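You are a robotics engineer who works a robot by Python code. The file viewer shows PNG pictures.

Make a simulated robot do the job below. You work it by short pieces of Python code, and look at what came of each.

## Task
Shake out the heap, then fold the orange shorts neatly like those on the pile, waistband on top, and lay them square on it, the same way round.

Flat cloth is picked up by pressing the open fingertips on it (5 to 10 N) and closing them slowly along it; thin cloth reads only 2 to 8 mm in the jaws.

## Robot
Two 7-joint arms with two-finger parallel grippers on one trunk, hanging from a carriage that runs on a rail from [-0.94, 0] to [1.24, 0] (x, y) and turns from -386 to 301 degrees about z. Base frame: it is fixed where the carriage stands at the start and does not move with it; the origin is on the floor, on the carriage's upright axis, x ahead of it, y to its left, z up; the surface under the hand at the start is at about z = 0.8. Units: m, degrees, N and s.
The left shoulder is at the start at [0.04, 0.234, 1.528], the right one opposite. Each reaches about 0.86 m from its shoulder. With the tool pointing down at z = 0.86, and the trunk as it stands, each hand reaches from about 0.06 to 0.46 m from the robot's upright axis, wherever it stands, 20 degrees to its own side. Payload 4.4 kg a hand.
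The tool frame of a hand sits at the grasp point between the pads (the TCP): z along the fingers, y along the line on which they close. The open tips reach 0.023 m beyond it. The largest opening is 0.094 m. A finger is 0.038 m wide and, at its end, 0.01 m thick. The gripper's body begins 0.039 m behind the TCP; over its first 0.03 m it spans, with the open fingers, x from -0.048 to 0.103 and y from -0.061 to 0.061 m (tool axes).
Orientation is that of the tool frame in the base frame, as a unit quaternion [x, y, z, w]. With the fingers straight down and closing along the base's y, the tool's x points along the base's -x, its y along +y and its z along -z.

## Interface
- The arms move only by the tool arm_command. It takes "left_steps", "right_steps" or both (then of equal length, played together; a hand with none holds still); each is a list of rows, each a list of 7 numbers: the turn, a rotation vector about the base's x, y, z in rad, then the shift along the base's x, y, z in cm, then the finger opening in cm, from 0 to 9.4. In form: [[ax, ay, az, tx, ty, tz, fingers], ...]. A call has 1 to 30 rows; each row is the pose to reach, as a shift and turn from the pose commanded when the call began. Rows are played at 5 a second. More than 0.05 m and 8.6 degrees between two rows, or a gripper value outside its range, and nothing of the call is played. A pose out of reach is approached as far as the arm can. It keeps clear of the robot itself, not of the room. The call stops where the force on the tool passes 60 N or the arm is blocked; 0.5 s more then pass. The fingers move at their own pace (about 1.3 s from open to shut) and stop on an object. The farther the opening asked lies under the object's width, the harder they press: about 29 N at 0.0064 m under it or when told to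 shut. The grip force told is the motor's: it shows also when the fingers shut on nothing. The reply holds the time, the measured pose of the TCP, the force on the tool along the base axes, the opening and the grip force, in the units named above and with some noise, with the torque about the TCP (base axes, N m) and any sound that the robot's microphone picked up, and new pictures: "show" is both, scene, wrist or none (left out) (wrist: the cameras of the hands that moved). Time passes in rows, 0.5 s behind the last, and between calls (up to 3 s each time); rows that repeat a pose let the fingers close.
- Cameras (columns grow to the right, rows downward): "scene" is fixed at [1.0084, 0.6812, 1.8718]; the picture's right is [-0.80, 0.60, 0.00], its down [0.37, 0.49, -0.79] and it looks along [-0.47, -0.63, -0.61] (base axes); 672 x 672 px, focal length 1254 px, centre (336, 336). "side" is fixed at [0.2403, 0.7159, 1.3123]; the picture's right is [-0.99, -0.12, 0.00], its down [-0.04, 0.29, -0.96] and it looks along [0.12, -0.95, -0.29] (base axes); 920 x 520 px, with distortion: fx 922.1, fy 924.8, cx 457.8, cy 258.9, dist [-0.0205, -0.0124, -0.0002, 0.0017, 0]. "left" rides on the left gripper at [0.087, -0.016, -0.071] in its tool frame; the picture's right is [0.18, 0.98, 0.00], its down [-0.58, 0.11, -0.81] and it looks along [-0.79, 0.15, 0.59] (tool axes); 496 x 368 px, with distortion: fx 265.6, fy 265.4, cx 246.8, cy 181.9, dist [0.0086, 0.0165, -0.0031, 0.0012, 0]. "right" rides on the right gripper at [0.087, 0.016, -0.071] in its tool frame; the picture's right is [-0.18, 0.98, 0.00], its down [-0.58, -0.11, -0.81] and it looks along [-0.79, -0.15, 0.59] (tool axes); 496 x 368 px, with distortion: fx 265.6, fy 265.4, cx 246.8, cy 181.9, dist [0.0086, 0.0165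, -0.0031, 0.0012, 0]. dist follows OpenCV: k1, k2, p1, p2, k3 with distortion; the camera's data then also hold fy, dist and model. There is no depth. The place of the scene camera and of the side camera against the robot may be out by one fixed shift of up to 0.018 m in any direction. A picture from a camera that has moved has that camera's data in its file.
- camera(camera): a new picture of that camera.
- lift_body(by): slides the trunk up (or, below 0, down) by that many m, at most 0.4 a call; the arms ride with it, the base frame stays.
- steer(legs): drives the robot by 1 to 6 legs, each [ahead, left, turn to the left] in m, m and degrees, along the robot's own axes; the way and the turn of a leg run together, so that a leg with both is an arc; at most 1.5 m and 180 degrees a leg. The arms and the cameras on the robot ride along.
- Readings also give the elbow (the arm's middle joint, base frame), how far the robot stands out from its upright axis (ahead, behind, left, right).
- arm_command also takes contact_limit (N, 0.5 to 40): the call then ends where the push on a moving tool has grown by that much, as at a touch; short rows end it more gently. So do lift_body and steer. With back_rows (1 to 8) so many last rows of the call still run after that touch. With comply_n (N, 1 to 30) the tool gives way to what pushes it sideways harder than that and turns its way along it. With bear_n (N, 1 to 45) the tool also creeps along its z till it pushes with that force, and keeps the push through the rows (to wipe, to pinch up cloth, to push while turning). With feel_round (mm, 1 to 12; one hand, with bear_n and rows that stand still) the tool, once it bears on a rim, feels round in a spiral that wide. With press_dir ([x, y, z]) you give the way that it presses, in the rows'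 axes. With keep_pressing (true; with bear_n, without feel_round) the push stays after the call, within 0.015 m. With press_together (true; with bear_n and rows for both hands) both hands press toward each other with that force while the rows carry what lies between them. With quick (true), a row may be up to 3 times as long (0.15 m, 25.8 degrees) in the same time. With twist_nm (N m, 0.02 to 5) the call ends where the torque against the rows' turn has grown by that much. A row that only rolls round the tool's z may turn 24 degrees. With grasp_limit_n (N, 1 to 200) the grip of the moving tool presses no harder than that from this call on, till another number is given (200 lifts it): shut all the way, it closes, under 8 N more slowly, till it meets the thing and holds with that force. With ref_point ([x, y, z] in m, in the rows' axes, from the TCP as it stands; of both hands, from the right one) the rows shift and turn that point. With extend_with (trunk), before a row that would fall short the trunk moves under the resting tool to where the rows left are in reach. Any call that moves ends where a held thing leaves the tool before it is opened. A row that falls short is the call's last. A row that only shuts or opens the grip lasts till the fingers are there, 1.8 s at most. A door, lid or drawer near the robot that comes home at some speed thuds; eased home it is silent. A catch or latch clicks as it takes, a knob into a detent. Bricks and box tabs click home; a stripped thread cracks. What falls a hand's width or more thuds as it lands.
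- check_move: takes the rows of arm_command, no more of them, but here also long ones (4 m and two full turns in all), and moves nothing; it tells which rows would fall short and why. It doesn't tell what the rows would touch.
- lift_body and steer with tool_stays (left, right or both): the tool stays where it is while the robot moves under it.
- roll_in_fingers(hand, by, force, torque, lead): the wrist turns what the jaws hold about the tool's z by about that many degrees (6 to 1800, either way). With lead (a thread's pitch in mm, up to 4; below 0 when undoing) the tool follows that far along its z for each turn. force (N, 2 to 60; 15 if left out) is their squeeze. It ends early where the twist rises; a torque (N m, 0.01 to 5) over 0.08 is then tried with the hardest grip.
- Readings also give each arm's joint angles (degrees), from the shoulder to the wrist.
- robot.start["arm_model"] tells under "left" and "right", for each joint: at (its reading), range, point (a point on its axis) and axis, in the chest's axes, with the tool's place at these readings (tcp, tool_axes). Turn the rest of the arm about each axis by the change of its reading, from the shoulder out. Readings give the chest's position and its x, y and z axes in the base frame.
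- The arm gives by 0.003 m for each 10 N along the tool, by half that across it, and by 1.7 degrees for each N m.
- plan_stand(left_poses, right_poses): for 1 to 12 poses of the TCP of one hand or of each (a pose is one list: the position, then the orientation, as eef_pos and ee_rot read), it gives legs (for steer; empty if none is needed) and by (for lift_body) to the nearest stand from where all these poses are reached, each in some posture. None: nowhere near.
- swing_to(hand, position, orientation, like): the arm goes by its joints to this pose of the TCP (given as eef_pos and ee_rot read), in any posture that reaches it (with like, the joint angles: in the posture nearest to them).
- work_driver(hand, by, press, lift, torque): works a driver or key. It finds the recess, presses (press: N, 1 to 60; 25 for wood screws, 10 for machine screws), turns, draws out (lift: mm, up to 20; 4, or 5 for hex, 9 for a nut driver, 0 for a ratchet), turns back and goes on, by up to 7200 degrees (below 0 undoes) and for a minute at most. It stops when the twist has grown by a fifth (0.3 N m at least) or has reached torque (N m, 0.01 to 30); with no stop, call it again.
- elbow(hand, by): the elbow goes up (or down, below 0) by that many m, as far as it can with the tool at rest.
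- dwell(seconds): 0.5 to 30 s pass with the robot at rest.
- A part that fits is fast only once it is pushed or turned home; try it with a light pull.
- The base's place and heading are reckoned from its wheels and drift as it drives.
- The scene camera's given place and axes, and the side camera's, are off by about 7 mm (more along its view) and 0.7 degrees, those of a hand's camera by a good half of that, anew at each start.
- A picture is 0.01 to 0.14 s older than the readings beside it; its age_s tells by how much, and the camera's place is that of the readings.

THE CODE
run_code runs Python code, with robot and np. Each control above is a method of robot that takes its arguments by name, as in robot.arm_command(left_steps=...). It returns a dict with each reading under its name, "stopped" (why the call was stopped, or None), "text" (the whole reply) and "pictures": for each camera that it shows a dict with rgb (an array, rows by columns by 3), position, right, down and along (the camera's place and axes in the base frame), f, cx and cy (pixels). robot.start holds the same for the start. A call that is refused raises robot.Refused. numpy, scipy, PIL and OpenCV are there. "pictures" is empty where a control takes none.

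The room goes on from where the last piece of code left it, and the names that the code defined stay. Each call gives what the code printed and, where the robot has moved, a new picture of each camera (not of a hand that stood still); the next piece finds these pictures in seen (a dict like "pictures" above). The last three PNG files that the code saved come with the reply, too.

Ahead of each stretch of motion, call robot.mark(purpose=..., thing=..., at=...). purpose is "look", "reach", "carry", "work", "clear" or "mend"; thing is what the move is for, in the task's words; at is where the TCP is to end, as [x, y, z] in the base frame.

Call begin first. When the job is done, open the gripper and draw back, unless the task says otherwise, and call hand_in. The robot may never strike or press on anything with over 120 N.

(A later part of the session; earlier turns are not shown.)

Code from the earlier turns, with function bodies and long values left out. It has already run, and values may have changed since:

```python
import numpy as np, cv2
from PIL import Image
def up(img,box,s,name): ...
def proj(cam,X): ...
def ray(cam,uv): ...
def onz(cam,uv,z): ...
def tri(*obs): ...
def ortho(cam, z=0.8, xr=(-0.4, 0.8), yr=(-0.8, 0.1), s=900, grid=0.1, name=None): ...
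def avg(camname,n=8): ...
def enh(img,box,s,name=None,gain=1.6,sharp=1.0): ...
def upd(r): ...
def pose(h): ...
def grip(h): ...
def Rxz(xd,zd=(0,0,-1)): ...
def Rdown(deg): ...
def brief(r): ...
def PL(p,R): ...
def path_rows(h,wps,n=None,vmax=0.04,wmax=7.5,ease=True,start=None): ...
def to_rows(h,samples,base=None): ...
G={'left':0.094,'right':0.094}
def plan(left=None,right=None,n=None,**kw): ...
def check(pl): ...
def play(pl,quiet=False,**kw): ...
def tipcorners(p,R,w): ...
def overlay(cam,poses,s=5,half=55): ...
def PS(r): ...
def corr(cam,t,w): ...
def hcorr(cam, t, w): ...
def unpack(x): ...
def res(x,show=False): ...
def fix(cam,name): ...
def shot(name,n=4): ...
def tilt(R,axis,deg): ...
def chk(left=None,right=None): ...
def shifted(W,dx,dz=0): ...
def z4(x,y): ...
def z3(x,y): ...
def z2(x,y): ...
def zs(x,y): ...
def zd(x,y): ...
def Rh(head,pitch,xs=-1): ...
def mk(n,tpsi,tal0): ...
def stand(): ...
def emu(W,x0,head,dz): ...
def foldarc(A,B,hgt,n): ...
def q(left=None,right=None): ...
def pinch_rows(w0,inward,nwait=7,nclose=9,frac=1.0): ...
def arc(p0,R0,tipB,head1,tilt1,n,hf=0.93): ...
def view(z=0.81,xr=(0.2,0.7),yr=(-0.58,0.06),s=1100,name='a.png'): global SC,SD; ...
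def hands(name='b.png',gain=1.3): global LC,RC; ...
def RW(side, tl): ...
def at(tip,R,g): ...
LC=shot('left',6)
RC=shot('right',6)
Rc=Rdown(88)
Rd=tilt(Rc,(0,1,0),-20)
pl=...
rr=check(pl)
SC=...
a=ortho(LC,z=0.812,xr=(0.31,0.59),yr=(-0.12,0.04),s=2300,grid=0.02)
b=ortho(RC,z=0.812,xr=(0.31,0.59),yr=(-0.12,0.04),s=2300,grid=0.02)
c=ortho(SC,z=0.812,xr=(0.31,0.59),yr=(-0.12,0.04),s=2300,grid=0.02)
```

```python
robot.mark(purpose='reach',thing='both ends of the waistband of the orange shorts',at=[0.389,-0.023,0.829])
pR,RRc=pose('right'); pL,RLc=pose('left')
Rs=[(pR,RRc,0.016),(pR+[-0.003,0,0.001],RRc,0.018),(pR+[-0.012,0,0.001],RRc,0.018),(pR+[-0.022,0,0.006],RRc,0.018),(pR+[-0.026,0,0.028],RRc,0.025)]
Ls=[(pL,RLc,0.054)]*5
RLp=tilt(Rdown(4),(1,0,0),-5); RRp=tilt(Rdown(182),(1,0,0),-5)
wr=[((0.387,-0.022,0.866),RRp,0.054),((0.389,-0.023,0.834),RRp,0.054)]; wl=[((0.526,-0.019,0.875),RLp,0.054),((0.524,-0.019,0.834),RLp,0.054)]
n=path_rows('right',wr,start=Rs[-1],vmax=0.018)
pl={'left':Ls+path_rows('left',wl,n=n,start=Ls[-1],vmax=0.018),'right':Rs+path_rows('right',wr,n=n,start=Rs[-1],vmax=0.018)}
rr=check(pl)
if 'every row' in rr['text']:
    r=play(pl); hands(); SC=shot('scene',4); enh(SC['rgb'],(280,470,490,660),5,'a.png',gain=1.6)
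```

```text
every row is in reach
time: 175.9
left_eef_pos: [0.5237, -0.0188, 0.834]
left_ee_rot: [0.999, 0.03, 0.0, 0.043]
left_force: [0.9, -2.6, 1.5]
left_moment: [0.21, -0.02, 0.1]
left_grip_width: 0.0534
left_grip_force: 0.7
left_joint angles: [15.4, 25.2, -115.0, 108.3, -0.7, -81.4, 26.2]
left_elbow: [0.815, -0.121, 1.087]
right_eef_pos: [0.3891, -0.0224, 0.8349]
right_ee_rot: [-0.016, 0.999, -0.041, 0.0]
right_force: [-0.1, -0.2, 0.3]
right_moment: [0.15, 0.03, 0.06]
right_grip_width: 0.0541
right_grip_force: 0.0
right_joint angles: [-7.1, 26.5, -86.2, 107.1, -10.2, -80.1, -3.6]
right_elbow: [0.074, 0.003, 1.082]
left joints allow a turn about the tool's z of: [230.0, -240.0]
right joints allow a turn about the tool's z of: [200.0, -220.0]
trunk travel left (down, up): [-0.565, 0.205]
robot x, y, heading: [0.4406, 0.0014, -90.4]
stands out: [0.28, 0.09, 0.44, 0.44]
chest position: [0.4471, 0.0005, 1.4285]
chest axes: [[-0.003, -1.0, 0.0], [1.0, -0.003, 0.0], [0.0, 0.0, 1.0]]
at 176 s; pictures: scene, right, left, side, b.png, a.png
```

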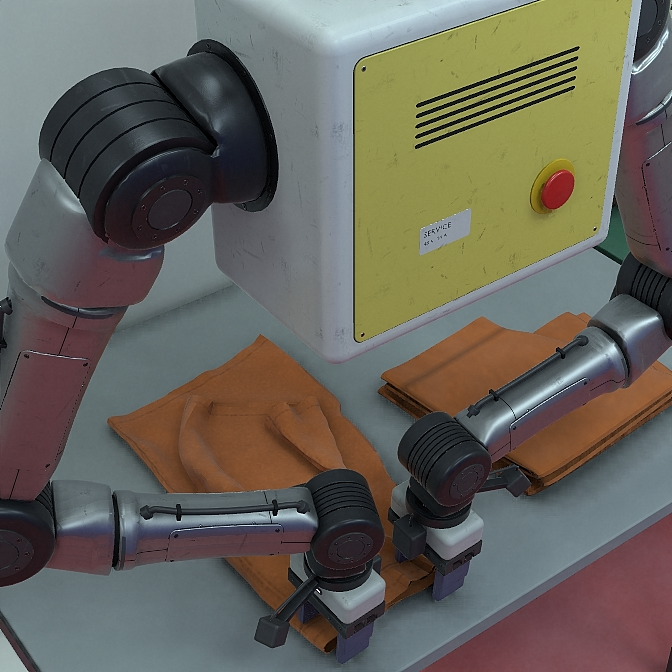

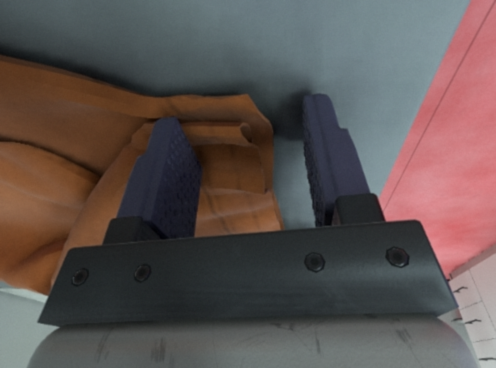

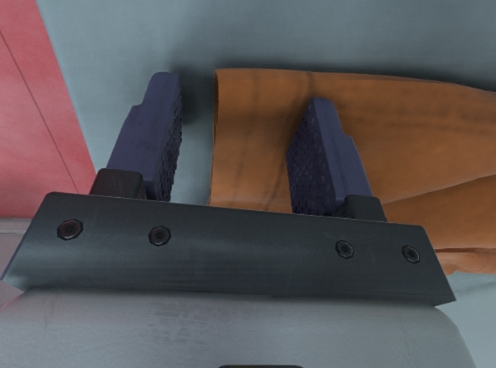

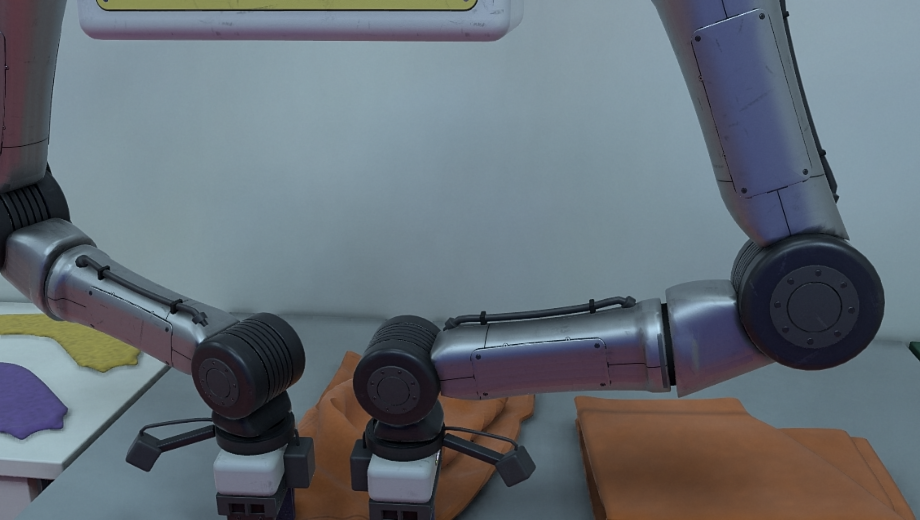

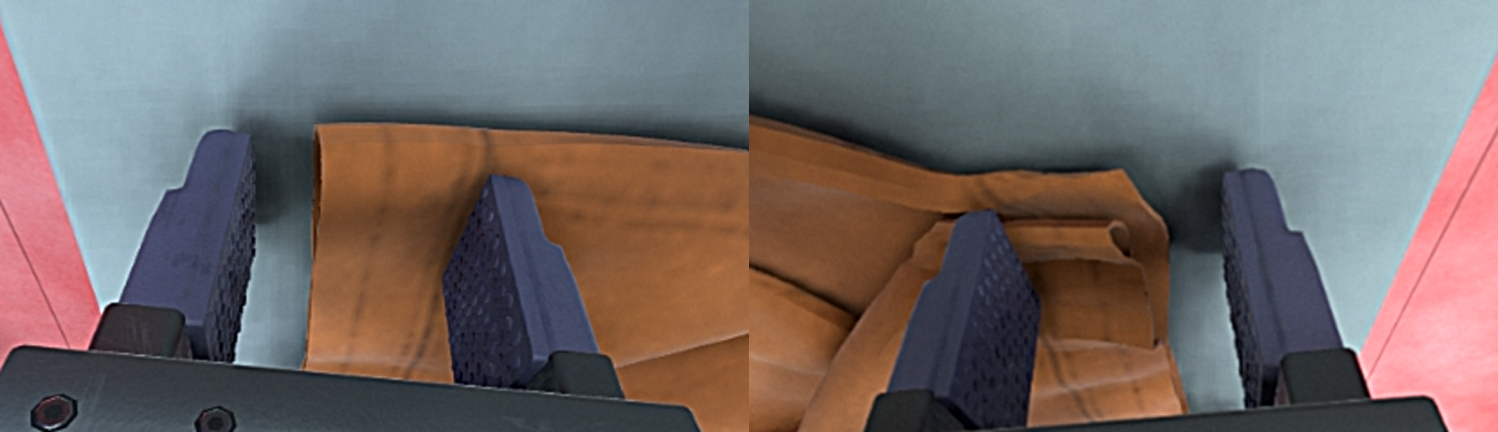

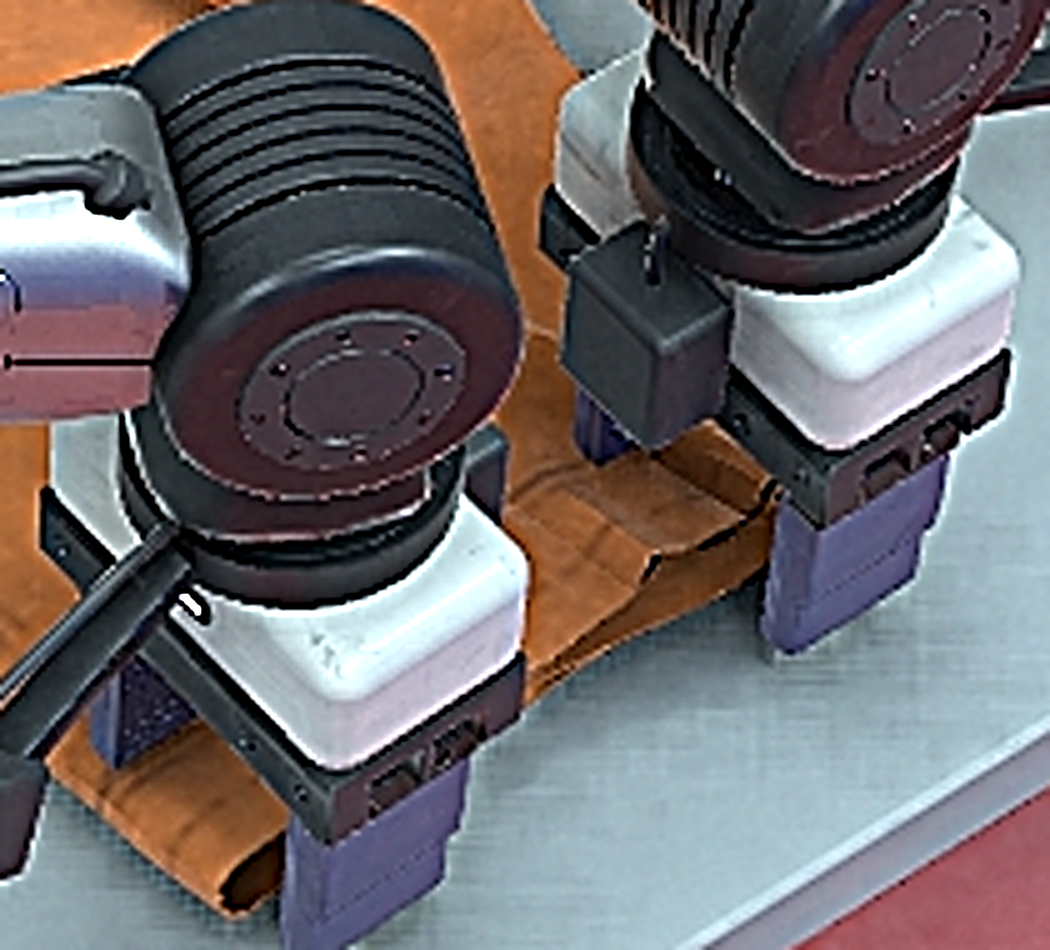

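```python
r=upd(robot.arm_command(left_steps=pinch_rows(5.4,(0.06,-1),nwait=7,nclose=9)+[pinch_rows(5.4,(0.06,-1))[-1]],right_steps=pinch_rows(5.4,(0.03,-1),nwait=7,nclose=9)+[pinch_rows(5.4,(0.03,-1))[-1]],bear_n=7)); G['left']=G['right']=0; print(r['text'])
hands(); SC=shot('scene',4); enh(SC['rgb'],(280,470,490,660),5,'a.png',gain=1.6);
```

```text
time: 179.8
left_eef_pos: [0.5243, -0.0432, 0.8307]
left_ee_rot: [0.999, 0.033, -0.002, 0.042]
left_force: [0.9, 1.4, 7.0]
left_mean force: [0.86, 1.51, 8.91]
left_moment: [0.25, 0.31, -0.23]
left_grip_width: 0.0068
left_grip_force: 24.1
left_joint angles: [17.2, 25.9, -113.2, 108.0, 1.7, -79.5, 24.5]
left_elbow: [0.819, -0.132, 1.091]
right_eef_pos: [0.391, -0.0468, 0.8302]
right_ee_rot: [-0.016, 0.999, -0.042, 0.002]
right_force: [2.1, 0.7, 6.4]
right_mean force: [1.96, 1.44, 7.37]
right_moment: [0.19, 0.19, -0.27]
right_grip_width: 0.0075
right_grip_force: 13.5
right_joint angles: [-5.0, 26.1, -84.7, 106.3, -7.5, -79.2, -5.5]
right_elbow: [0.076, -0.011, 1.08]
left joints allow a turn about the tool's z of: [230.0, -240.0]
right joints allow a turn about the tool's z of: [190.0, -220.0]
trunk travel left (down, up): [-0.565, 0.205]
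robot x, y, heading: [0.4407, 0.0014, -90.4]
stands out: [0.28, 0.09, 0.44, 0.44]
chest position: [0.4472, 0.0008, 1.4284]
chest axes: [[-0.003, -1.0, -0.0004], [1.0, -0.003, 0.0], [0.0, -0.0004, 1.0]]
at 180 s; pictures: scene, right, left, side, b.png, a.png
```

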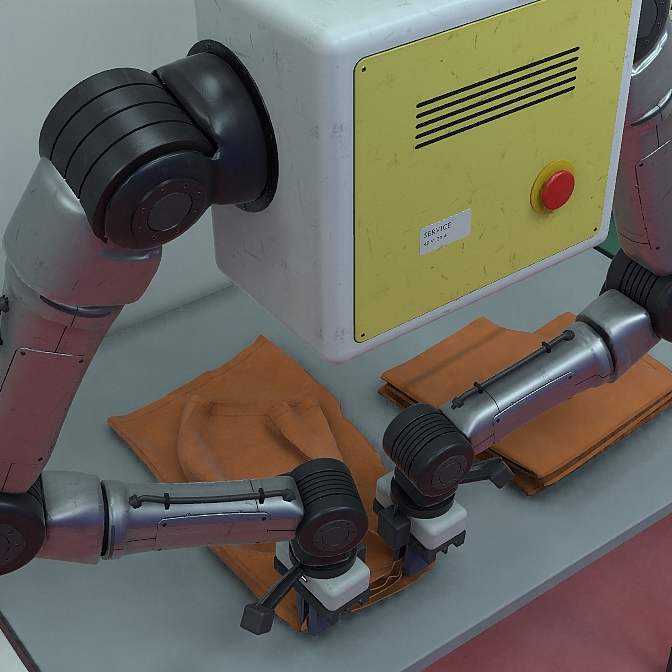

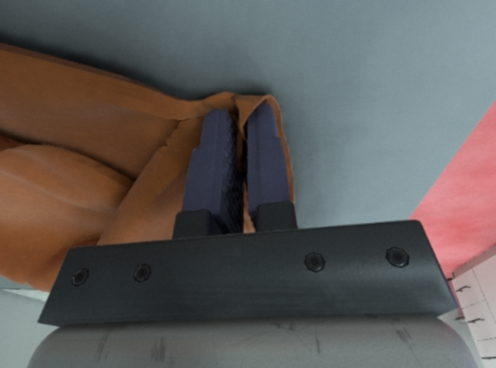

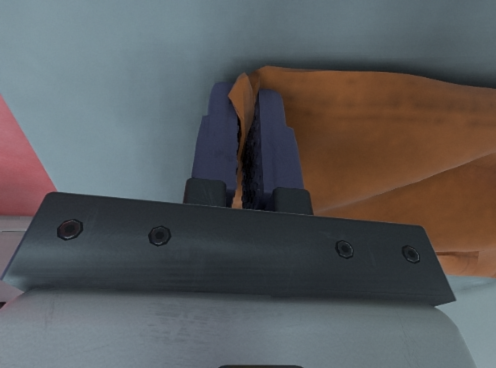

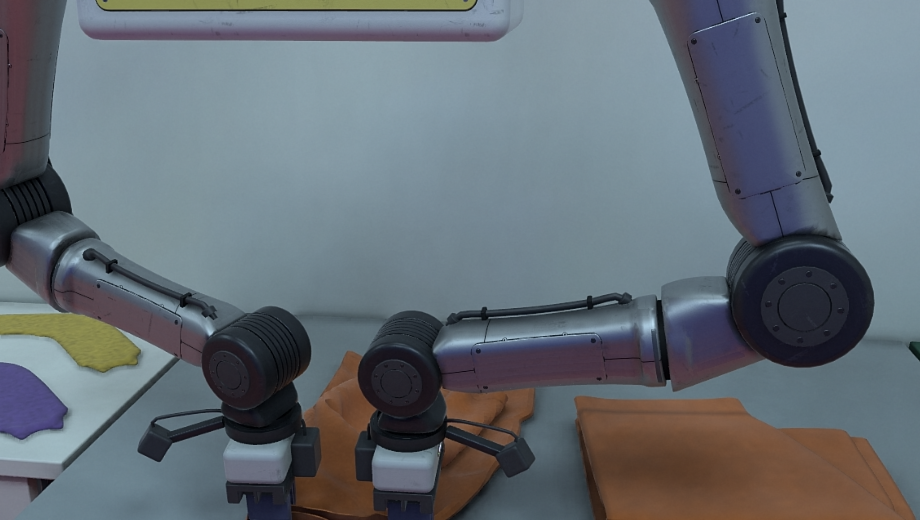

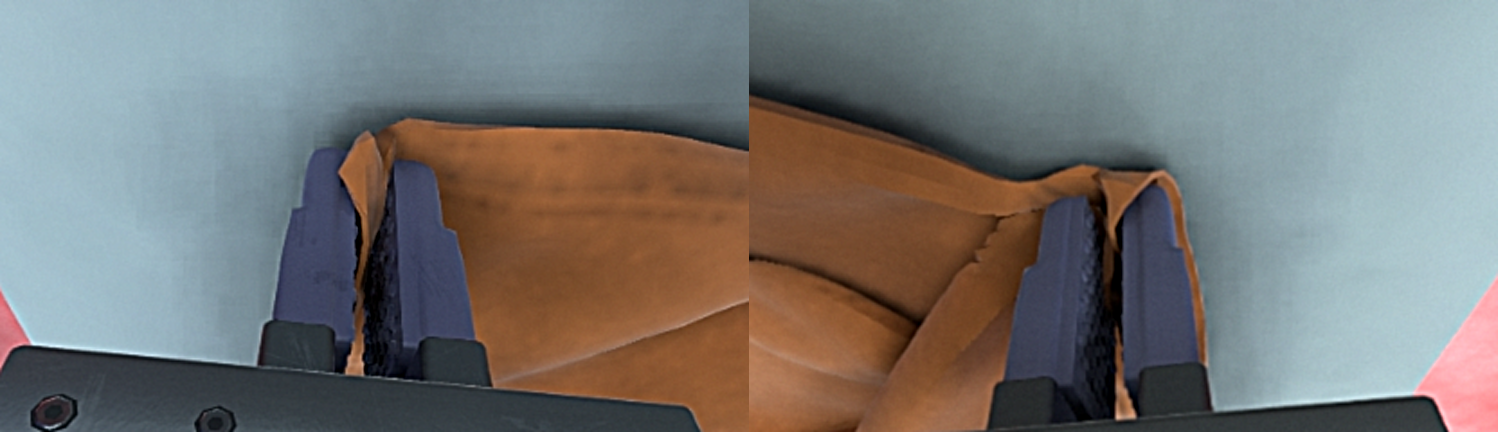

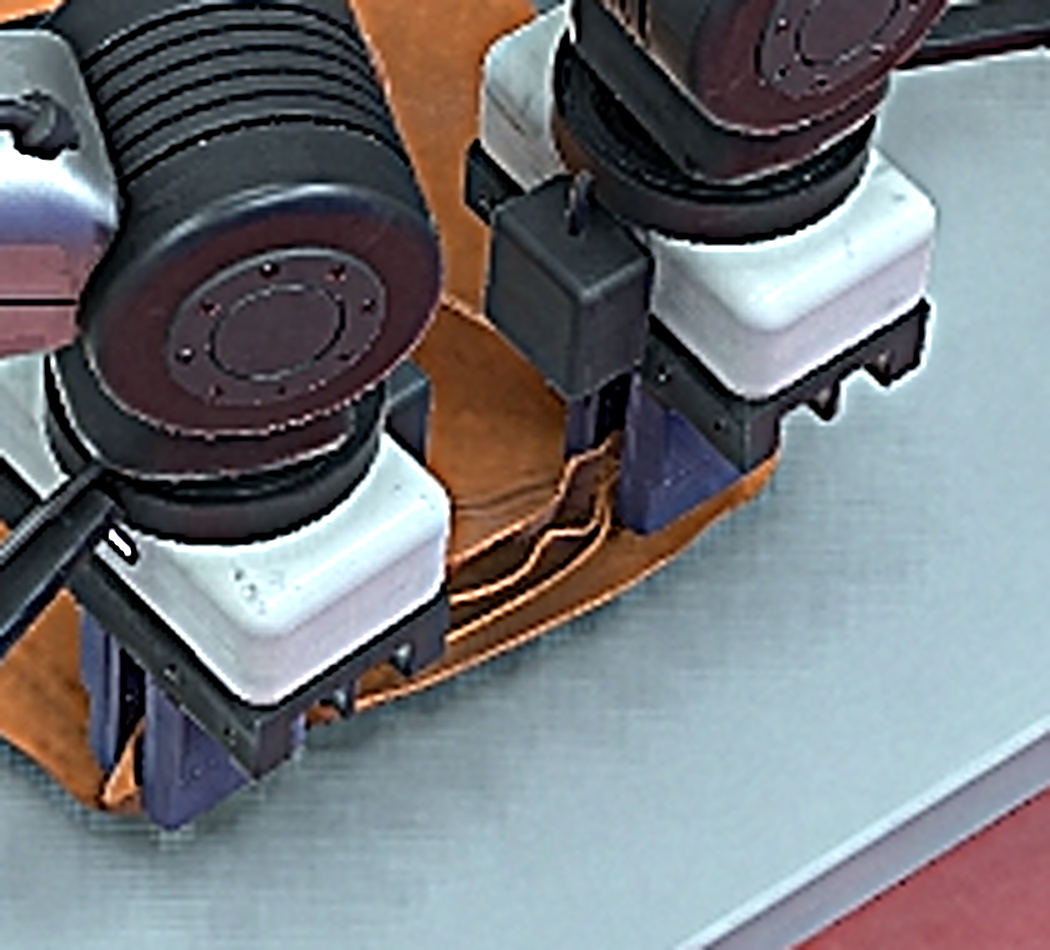

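```python
print(pose('left'), pose('right'), G)
view(0.805,(-0.15,0.8),(-0.66,0.1),900)
hands()
```

```text
(array([ 0.5243, -0.0432,  0.8307]), Rotation.from_matrix(array([[ 0.99781587,  0.06604533, -0.00122295],
                            [ 0.06570962, -0.99429889, -0.08397595],
                            [-0.0067622 ,  0.08371217, -0.99646703]]))) (array([ 0.391 , -0.0468,  0.8302]), Rotation.from_matrix(array([[-0.99948001, -0.03179921,  0.00533987],
                            [-0.0321352 ,  0.9959601 , -0.0838499 ],
                            [-0.00265193, -0.0839779 , -0.99646409]]))) {'left': 0, 'right': 0}
at 180 s; pictures: a.png, b.png
```

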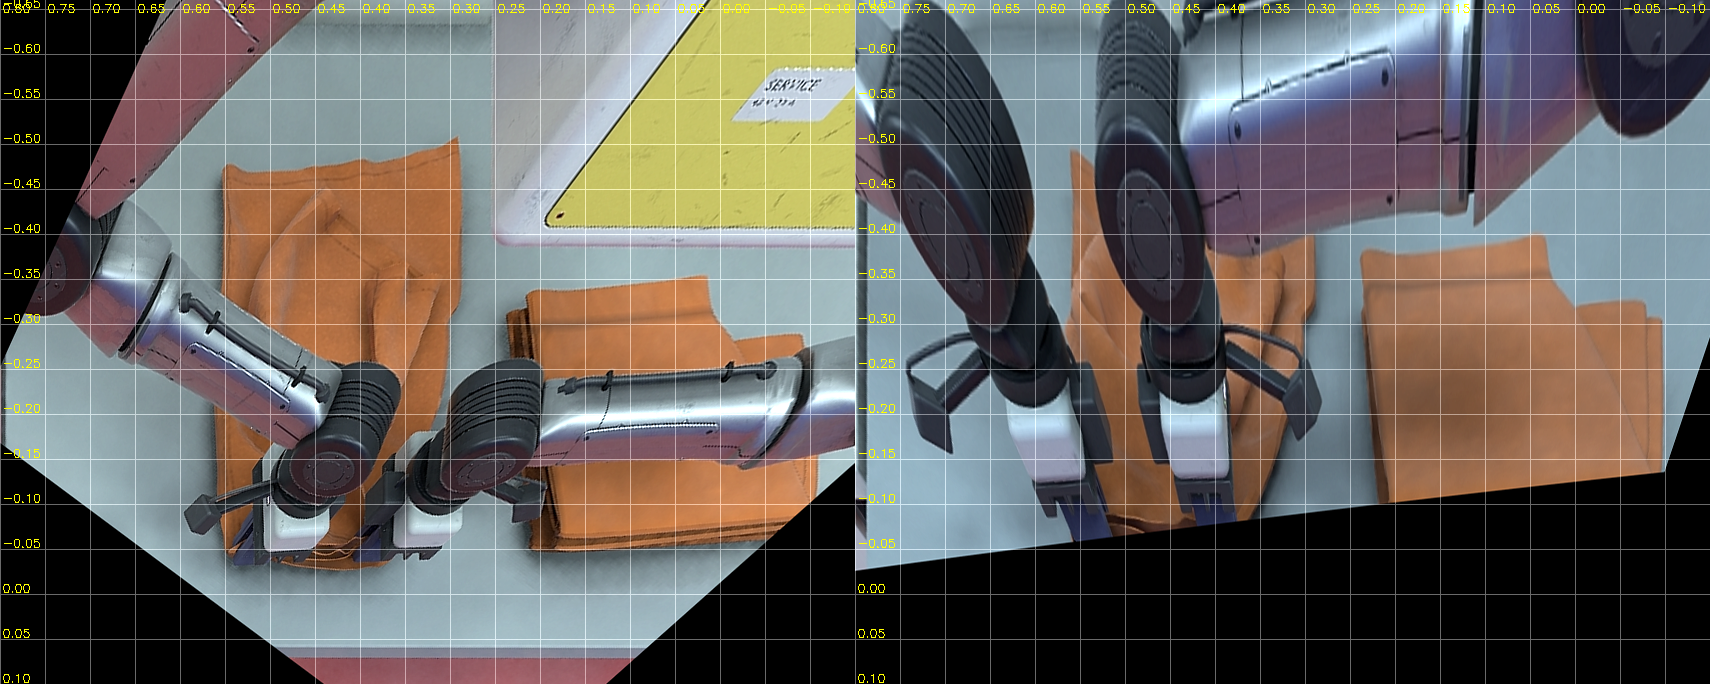

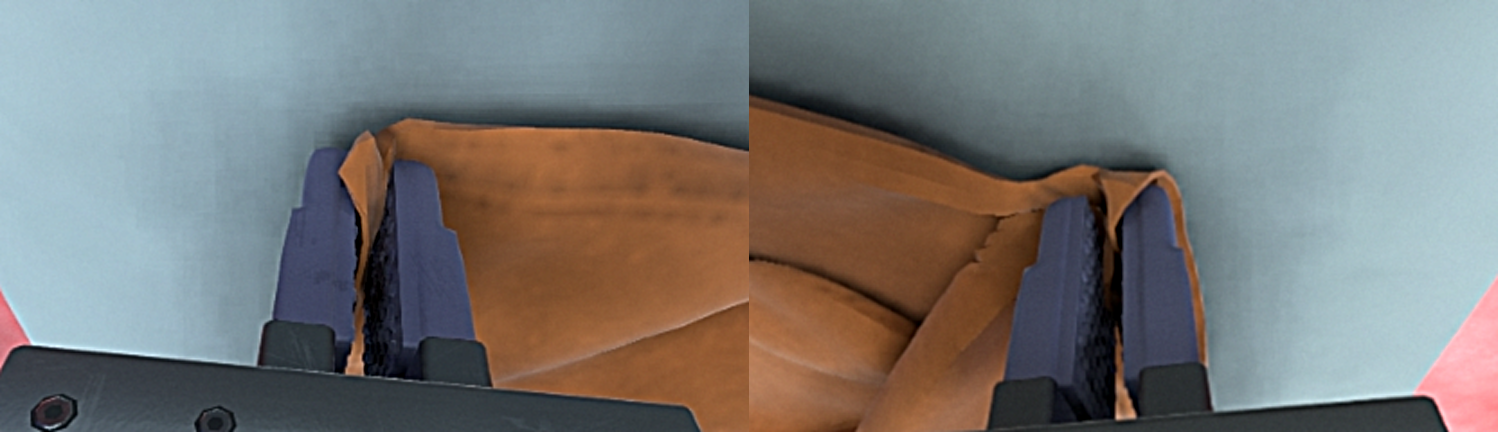

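```python
pL,RL=pose('left'); pR,RR=pose('right')
robot.mark(purpose='work',thing='orange shorts',at=[0.524,-0.35,1.36])
pl=plan(left=[((0.5243,-0.06,0.86),None,0),((0.5243,-0.12,0.94),Rdown(2),0)],right=[((0.391,-0.062,0.86),None,0),((0.391,-0.121,0.94),Rdown(182),0)],vmax=0.025)
r=play(pl)
hands()
SC=shot('scene',3); SD=shot('side',3)
Image.fromarray(SD['rgb']).save('a.png')
u=proj(SC,np.array([0.45,-0.15,0.88])); print(u)
```

```text
time: 181.9
left_eef_pos: [0.5252, -0.1217, 0.9372]
left_ee_rot: [1.0, 0.016, 0.001, 0.001]
left_force: [0.0, -1.2, 0.1]
left_moment: [0.18, 0.08, -0.22]
left_grip_width: 0.0065
left_grip_force: 22.6
left_joint angles: [28.6, 30.0, -106.0, 126.5, 19.8, -90.5, 16.8]
left_elbow: [0.842, -0.196, 1.126]
right_eef_pos: [0.3903, -0.1222, 0.9379]
right_ee_rot: [-0.017, 1.0, -0.003, -0.003]
right_force: [1.9, 0.2, -0.4]
right_moment: [0.24, 0.26, -0.05]
right_grip_width: 0.0041
right_grip_force: 28.8
right_joint angles: [1.9, 26.8, -77.0, 124.7, 7.4, -99.0, -12.6]
right_elbow: [0.071, -0.057, 1.081]
left joints allow a turn about the tool's z of: [230.0, -240.0]
right joints allow a turn about the tool's z of: [170.0, -230.0]
trunk travel left (down, up): [-0.565, 0.205]
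robot x, y, heading: [0.4407, 0.0014, -90.4]
stands out: [0.28, 0.09, 0.47, 0.44]
chest position: [0.4472, 0.0005, 1.4285]
chest axes: [[-0.003, -1.0, 0.0], [1.0, -0.003, 0.0], [0.0, 0.0, 1.0]]
(array([316.97956091, 487.31199351]), np.float64(1.409487520469012))
at 184 s; pictures: scene, right, left, side, b.png, a.png
```

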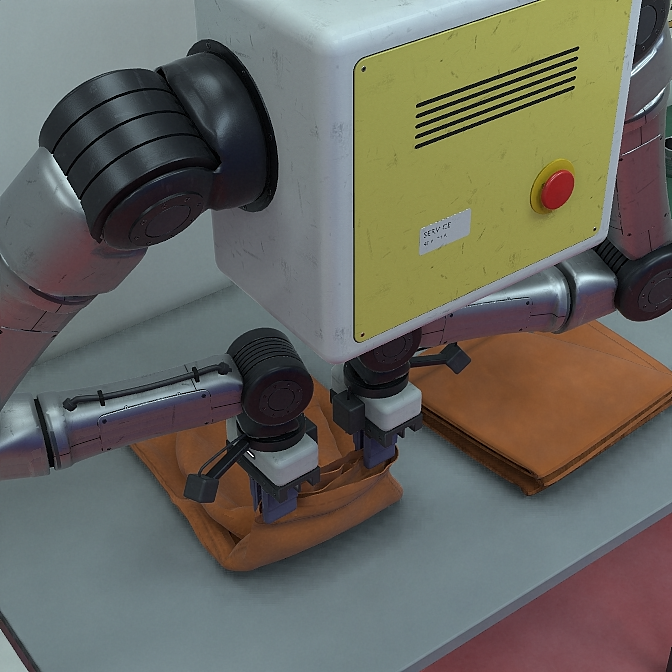

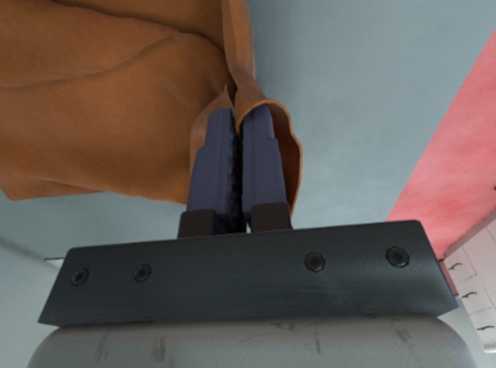

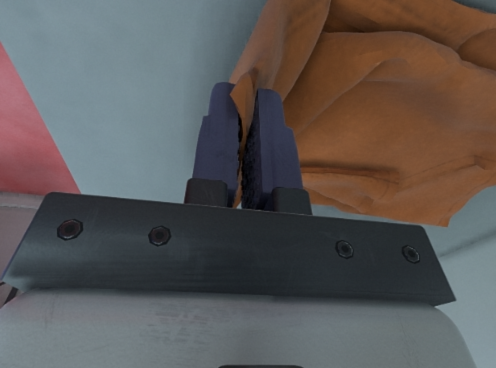

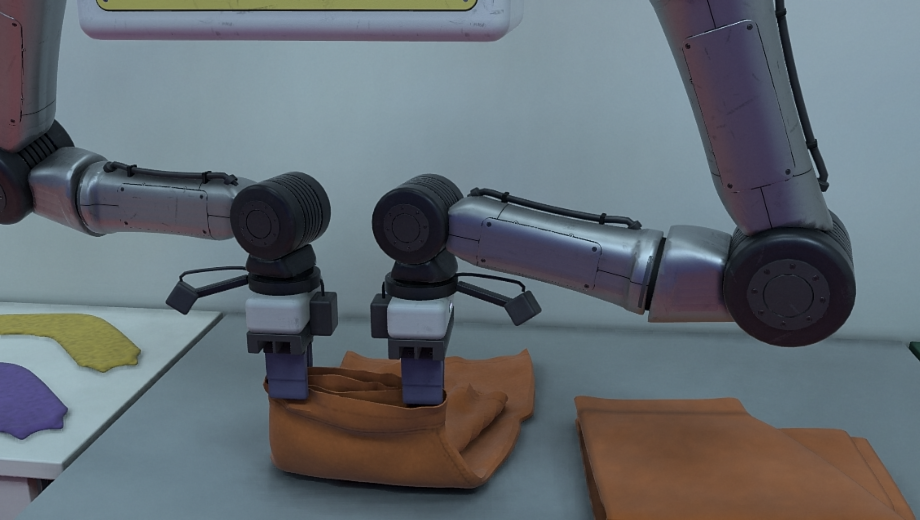

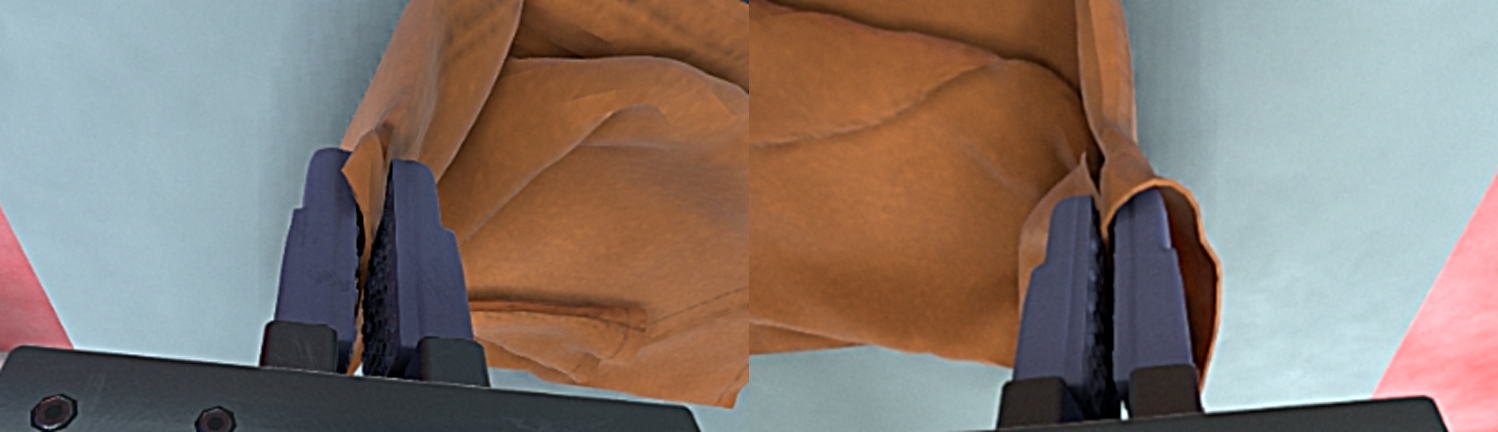

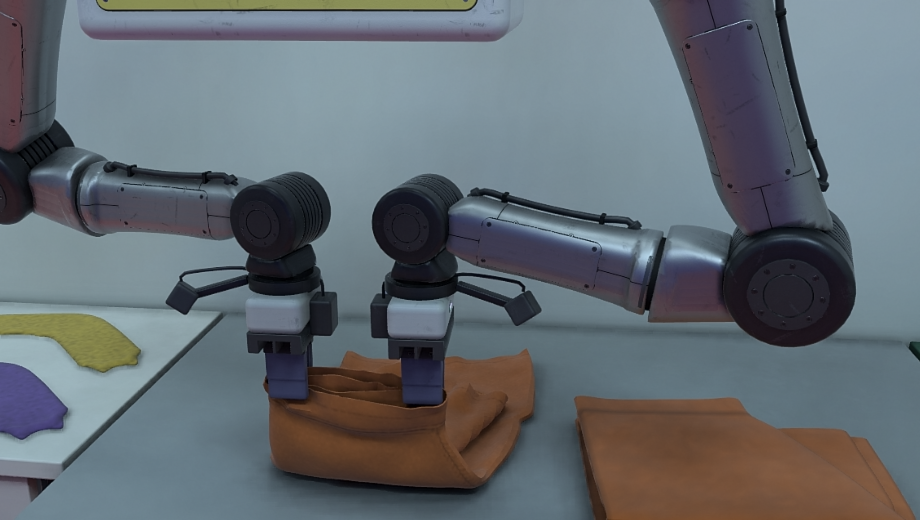

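```python
Image.fromarray(enh(SD['rgb'],(240,320,560,510),4,gain=1.7)).save('a.png')
Image.fromarray(enh(SC['rgb'],(190,400,430,590),5,gain=1.7)).save('b.png')
Image.fromarray(enh(RC['rgb'],(160,0,340,240),4,gain=1.5)).save('c.png')
```

```text
at 184 s; pictures: a.png, b.png, c.png
```

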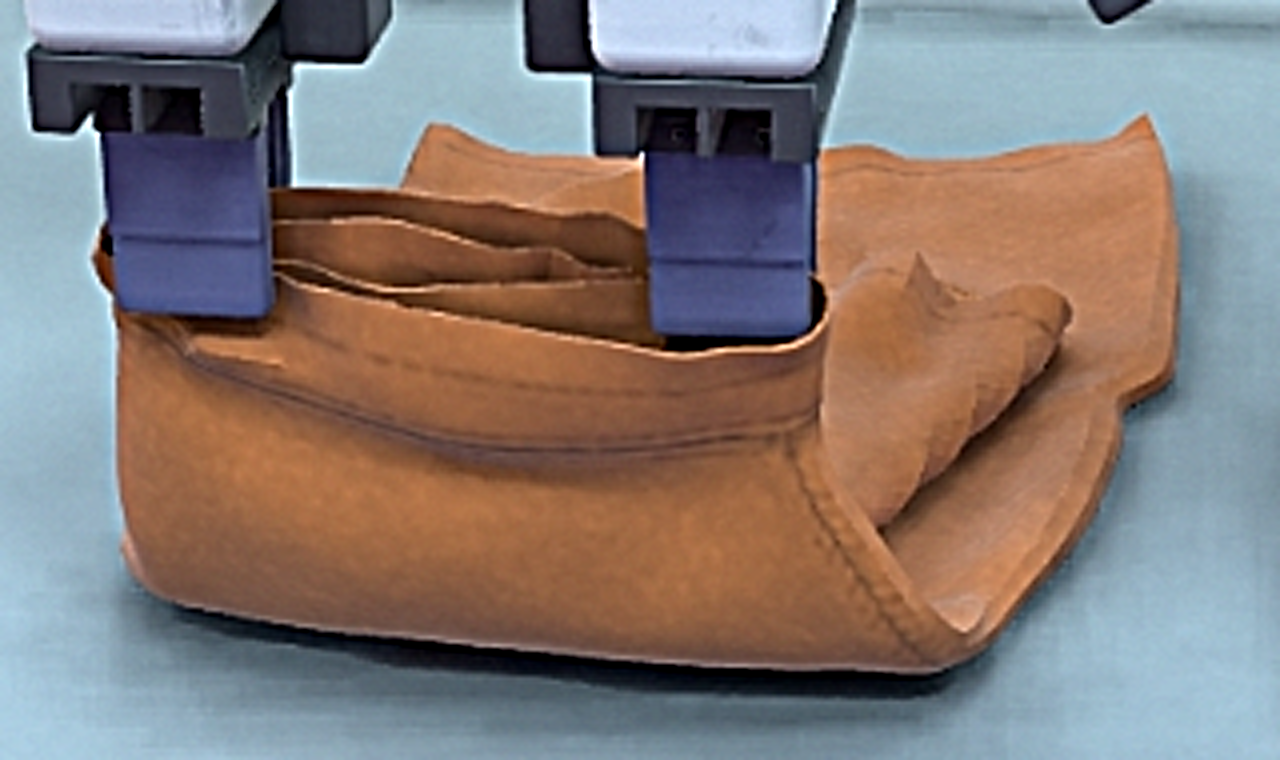

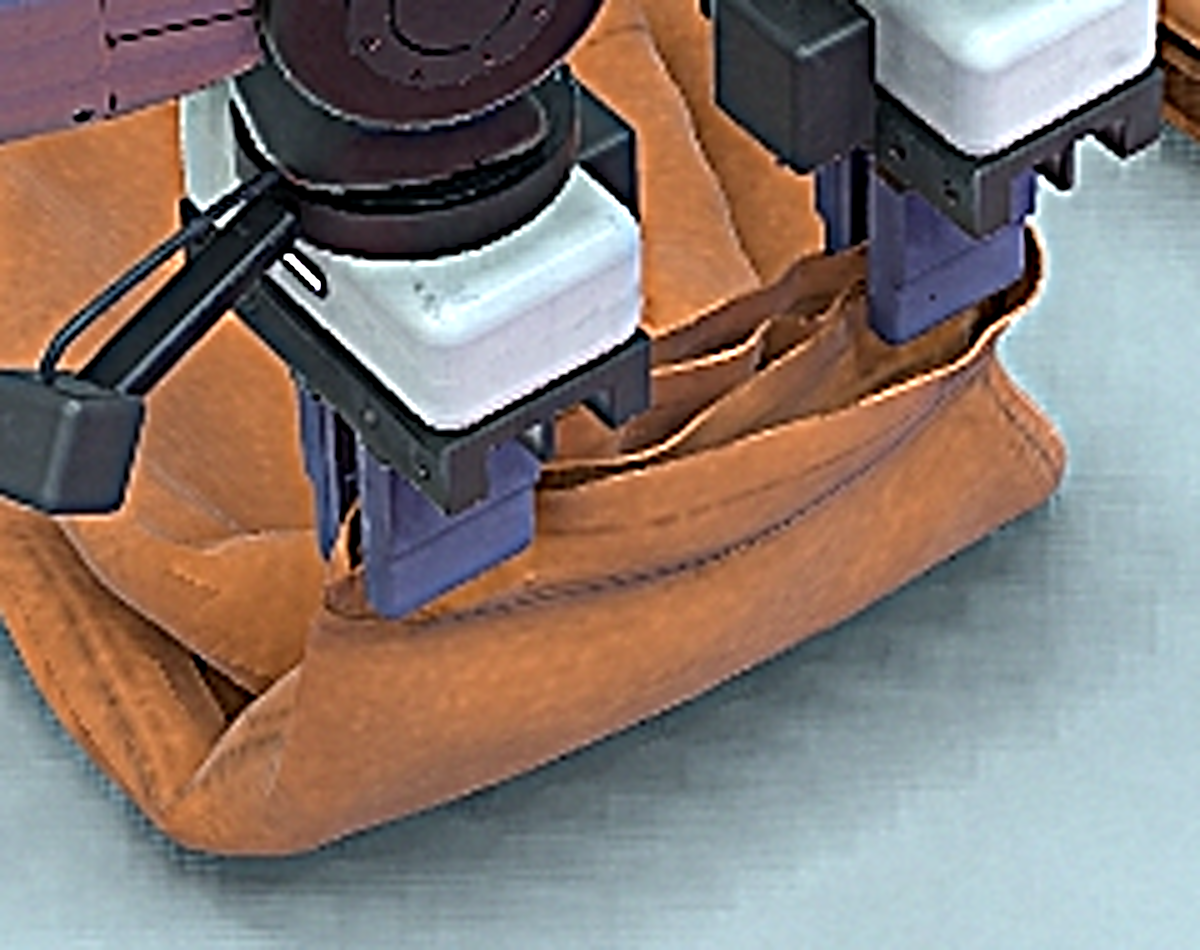

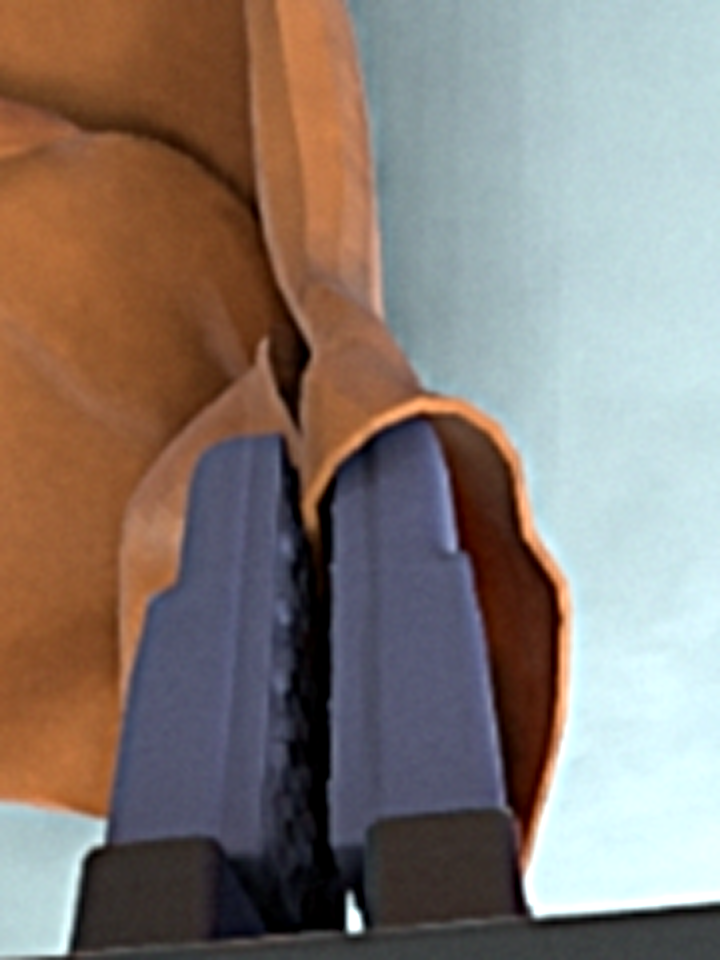

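```python
pl=plan(left=[((0.5245,-0.24,1.08),None,0),((0.5245,-0.35,1.36),None,0)],right=[((0.391,-0.24,1.08),None,0),((0.391,-0.35,1.36),None,0)],vmax=0.035)
check(pl)
r=play(pl)
hands()
SC=shot('scene',3); SD=shot('side',3)
Image.fromarray(enh(SD['rgb'],(150,0,650,480),2,gain=1.6)).save('a.png')
```

```text
every row is in reach
time: 190.9
left_eef_pos: [0.5249, -0.3493, 1.3596]
left_ee_rot: [1.0, 0.015, 0.001, 0.001]
left_force: [-0.3, -0.6, -4.2]
left_moment: [-0.05, 0.02, -0.12]
left_grip_width: 0.0065
left_grip_force: 22.5
left_joint angles: [95.0, 30.7, -77.2, 129.2, 103.1, -99.2, 12.0]
left_elbow: [0.845, -0.376, 1.464]
right_eef_pos: [0.3911, -0.3498, 1.3596]
right_ee_rot: [-0.017, 1.0, -0.003, -0.003]
right_force: [-0.2, -0.1, -2.4]
right_moment: [0.17, -0.11, -0.08]
right_grip_width: 0.0041
right_grip_force: 29.7
right_joint angles: [95.1, 26.5, -77.5, 127.0, 102.4, -99.3, 10.0]
right_elbow: [0.072, -0.385, 1.465]
left joints allow a turn about the tool's z of: [180.0, -210.0]
right joints allow a turn about the tool's z of: [210.0, -180.0]
trunk travel left (down, up): [-0.565, 0.205]
robot x, y, heading: [0.4407, 0.0014, -90.4]
stands out: [0.45, 0.09, 0.47, 0.44]
chest position: [0.4471, 0.0007, 1.4271]
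chest axes: [[-0.003, -1.0, -0.0002], [1.0, -0.003, 0.0], [0.0, -0.0002, 1.0]]
at 193 s; pictures: scene, right, left, side, b.png, a.png
```

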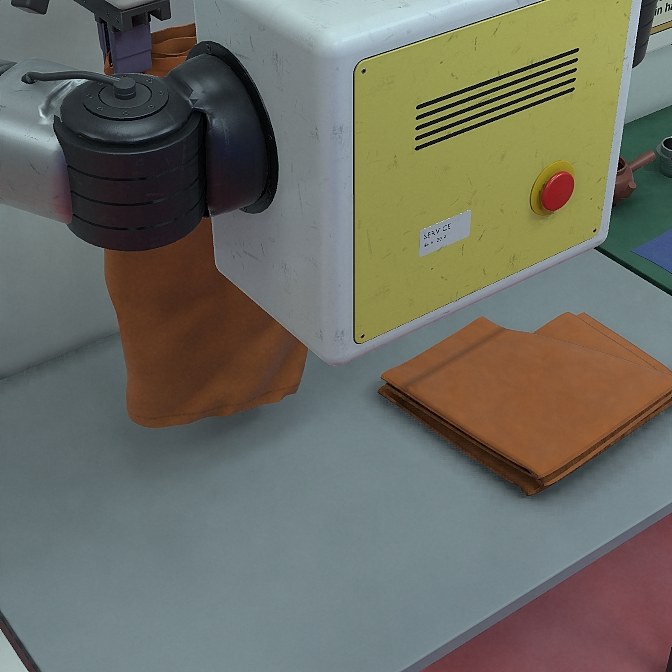

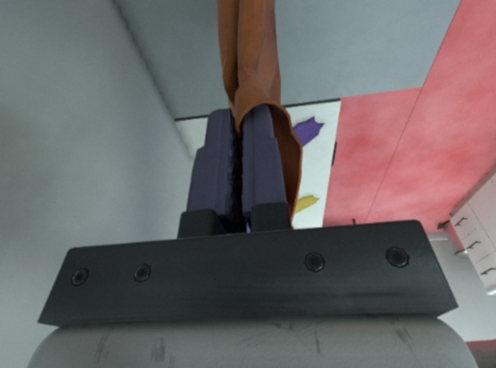

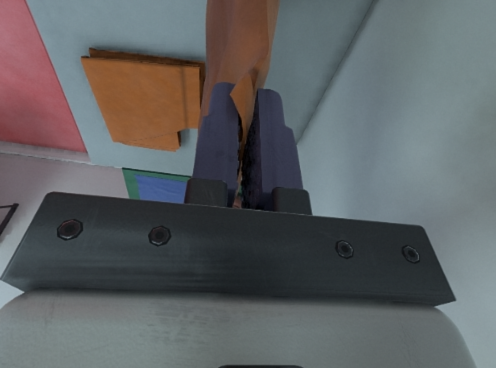

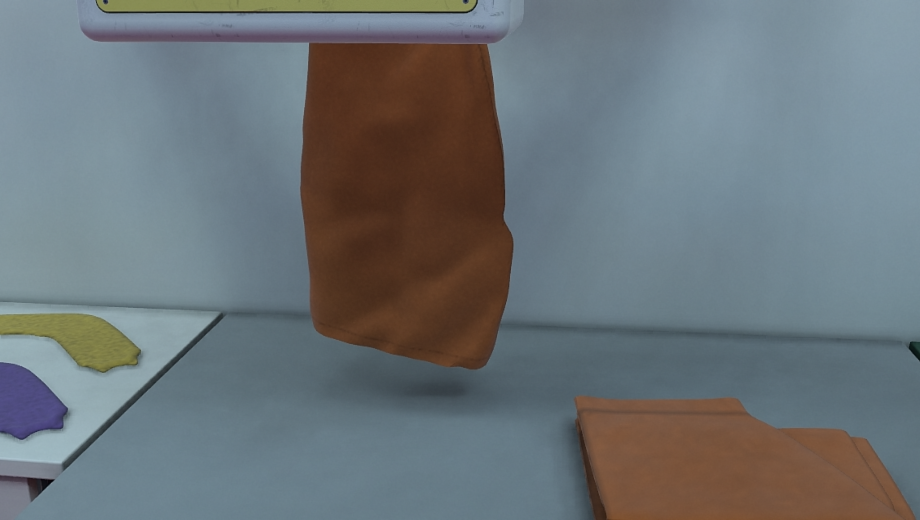

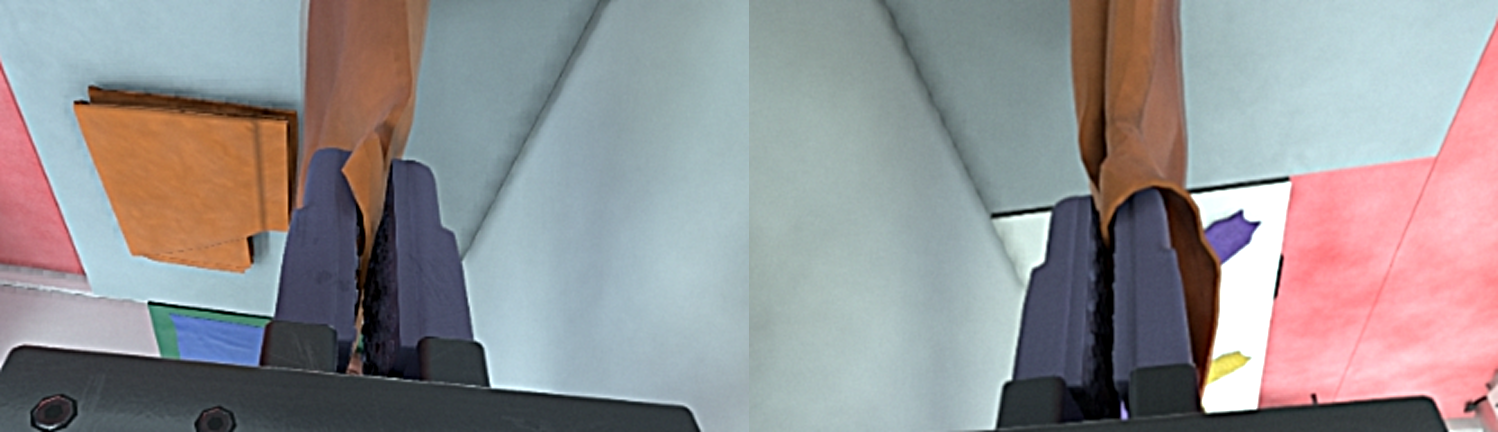

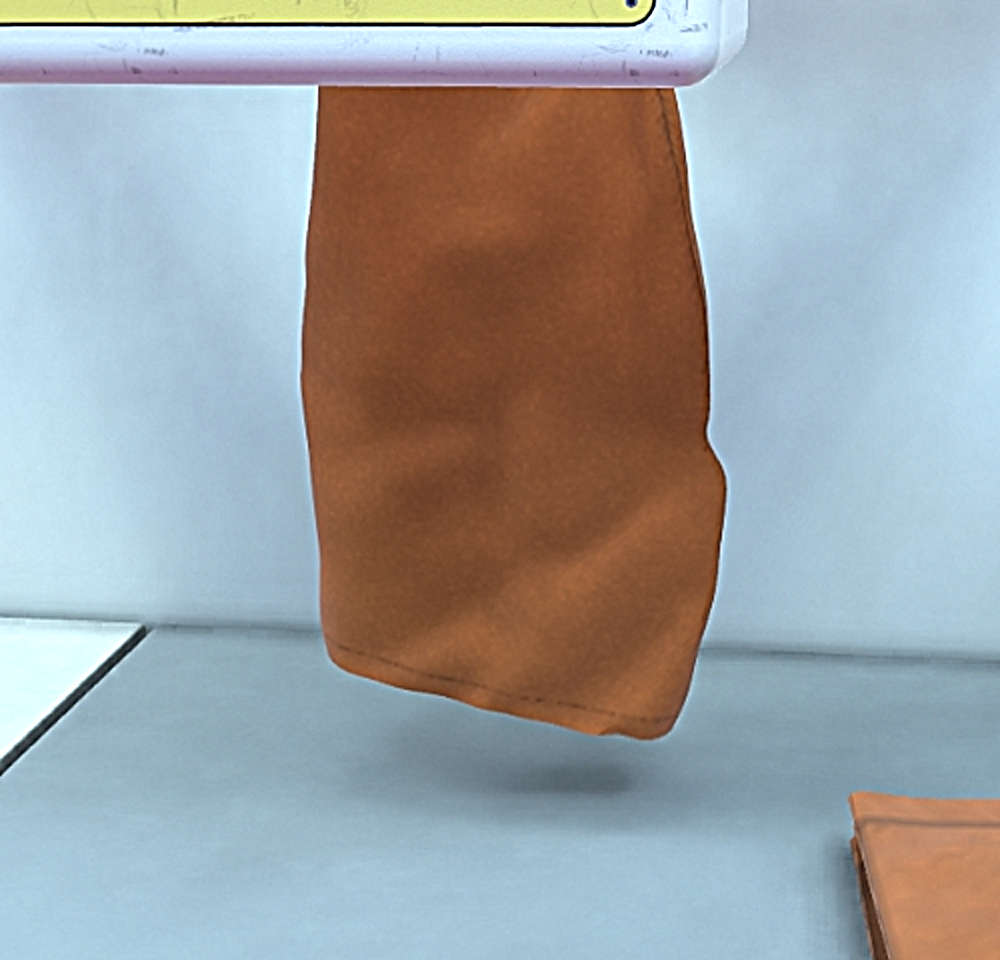

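```python
def ony(cam,uv,y):
    c=np.array(cam['position']); p=onz(cam,uv,0.0); d=p-c
    return c+d*(y-c[1])/d[1]
for nm,uv in [('topL',(309,45)),('topR',(488,45)),('crotchL',(301,188)),('notchR',(504,217)),('bulgeR',(513,240)),('hemL',(316,330)),('hemR',(480,369))]:
    try: print(nm,ony(SD,uv,-0.35).round(3))
    except Exception as e: print(nm,e)
Image.fromarray(enh(SC['rgb'],(80,200,340,460),4,gain=1.8)).save('a.png')
Image.fromarray(enh(SD['rgb'],(280,160,540,390),4,gain=2.2)).save('b.png')
Image.fromarray(np.hstack([enh(LC['rgb'],(170,0,310,140),5,gain=1.5),enh(RC['rgb'],(180,0,320,140),5,gain=1.8)])).save('c.png')
```

```text
topL [ 0.555 -0.35   1.24 ]
topR [ 0.35  -0.35   1.241]
crotchL [ 0.573 -0.35   1.072]
notchR [ 0.329 -0.35   1.044]
bulgeR [ 0.318 -0.35   1.016]
hemL [ 0.563 -0.35   0.891]
hemR [ 0.356 -0.35   0.849]
at 193 s; pictures: a.png, b.png, c.png
```

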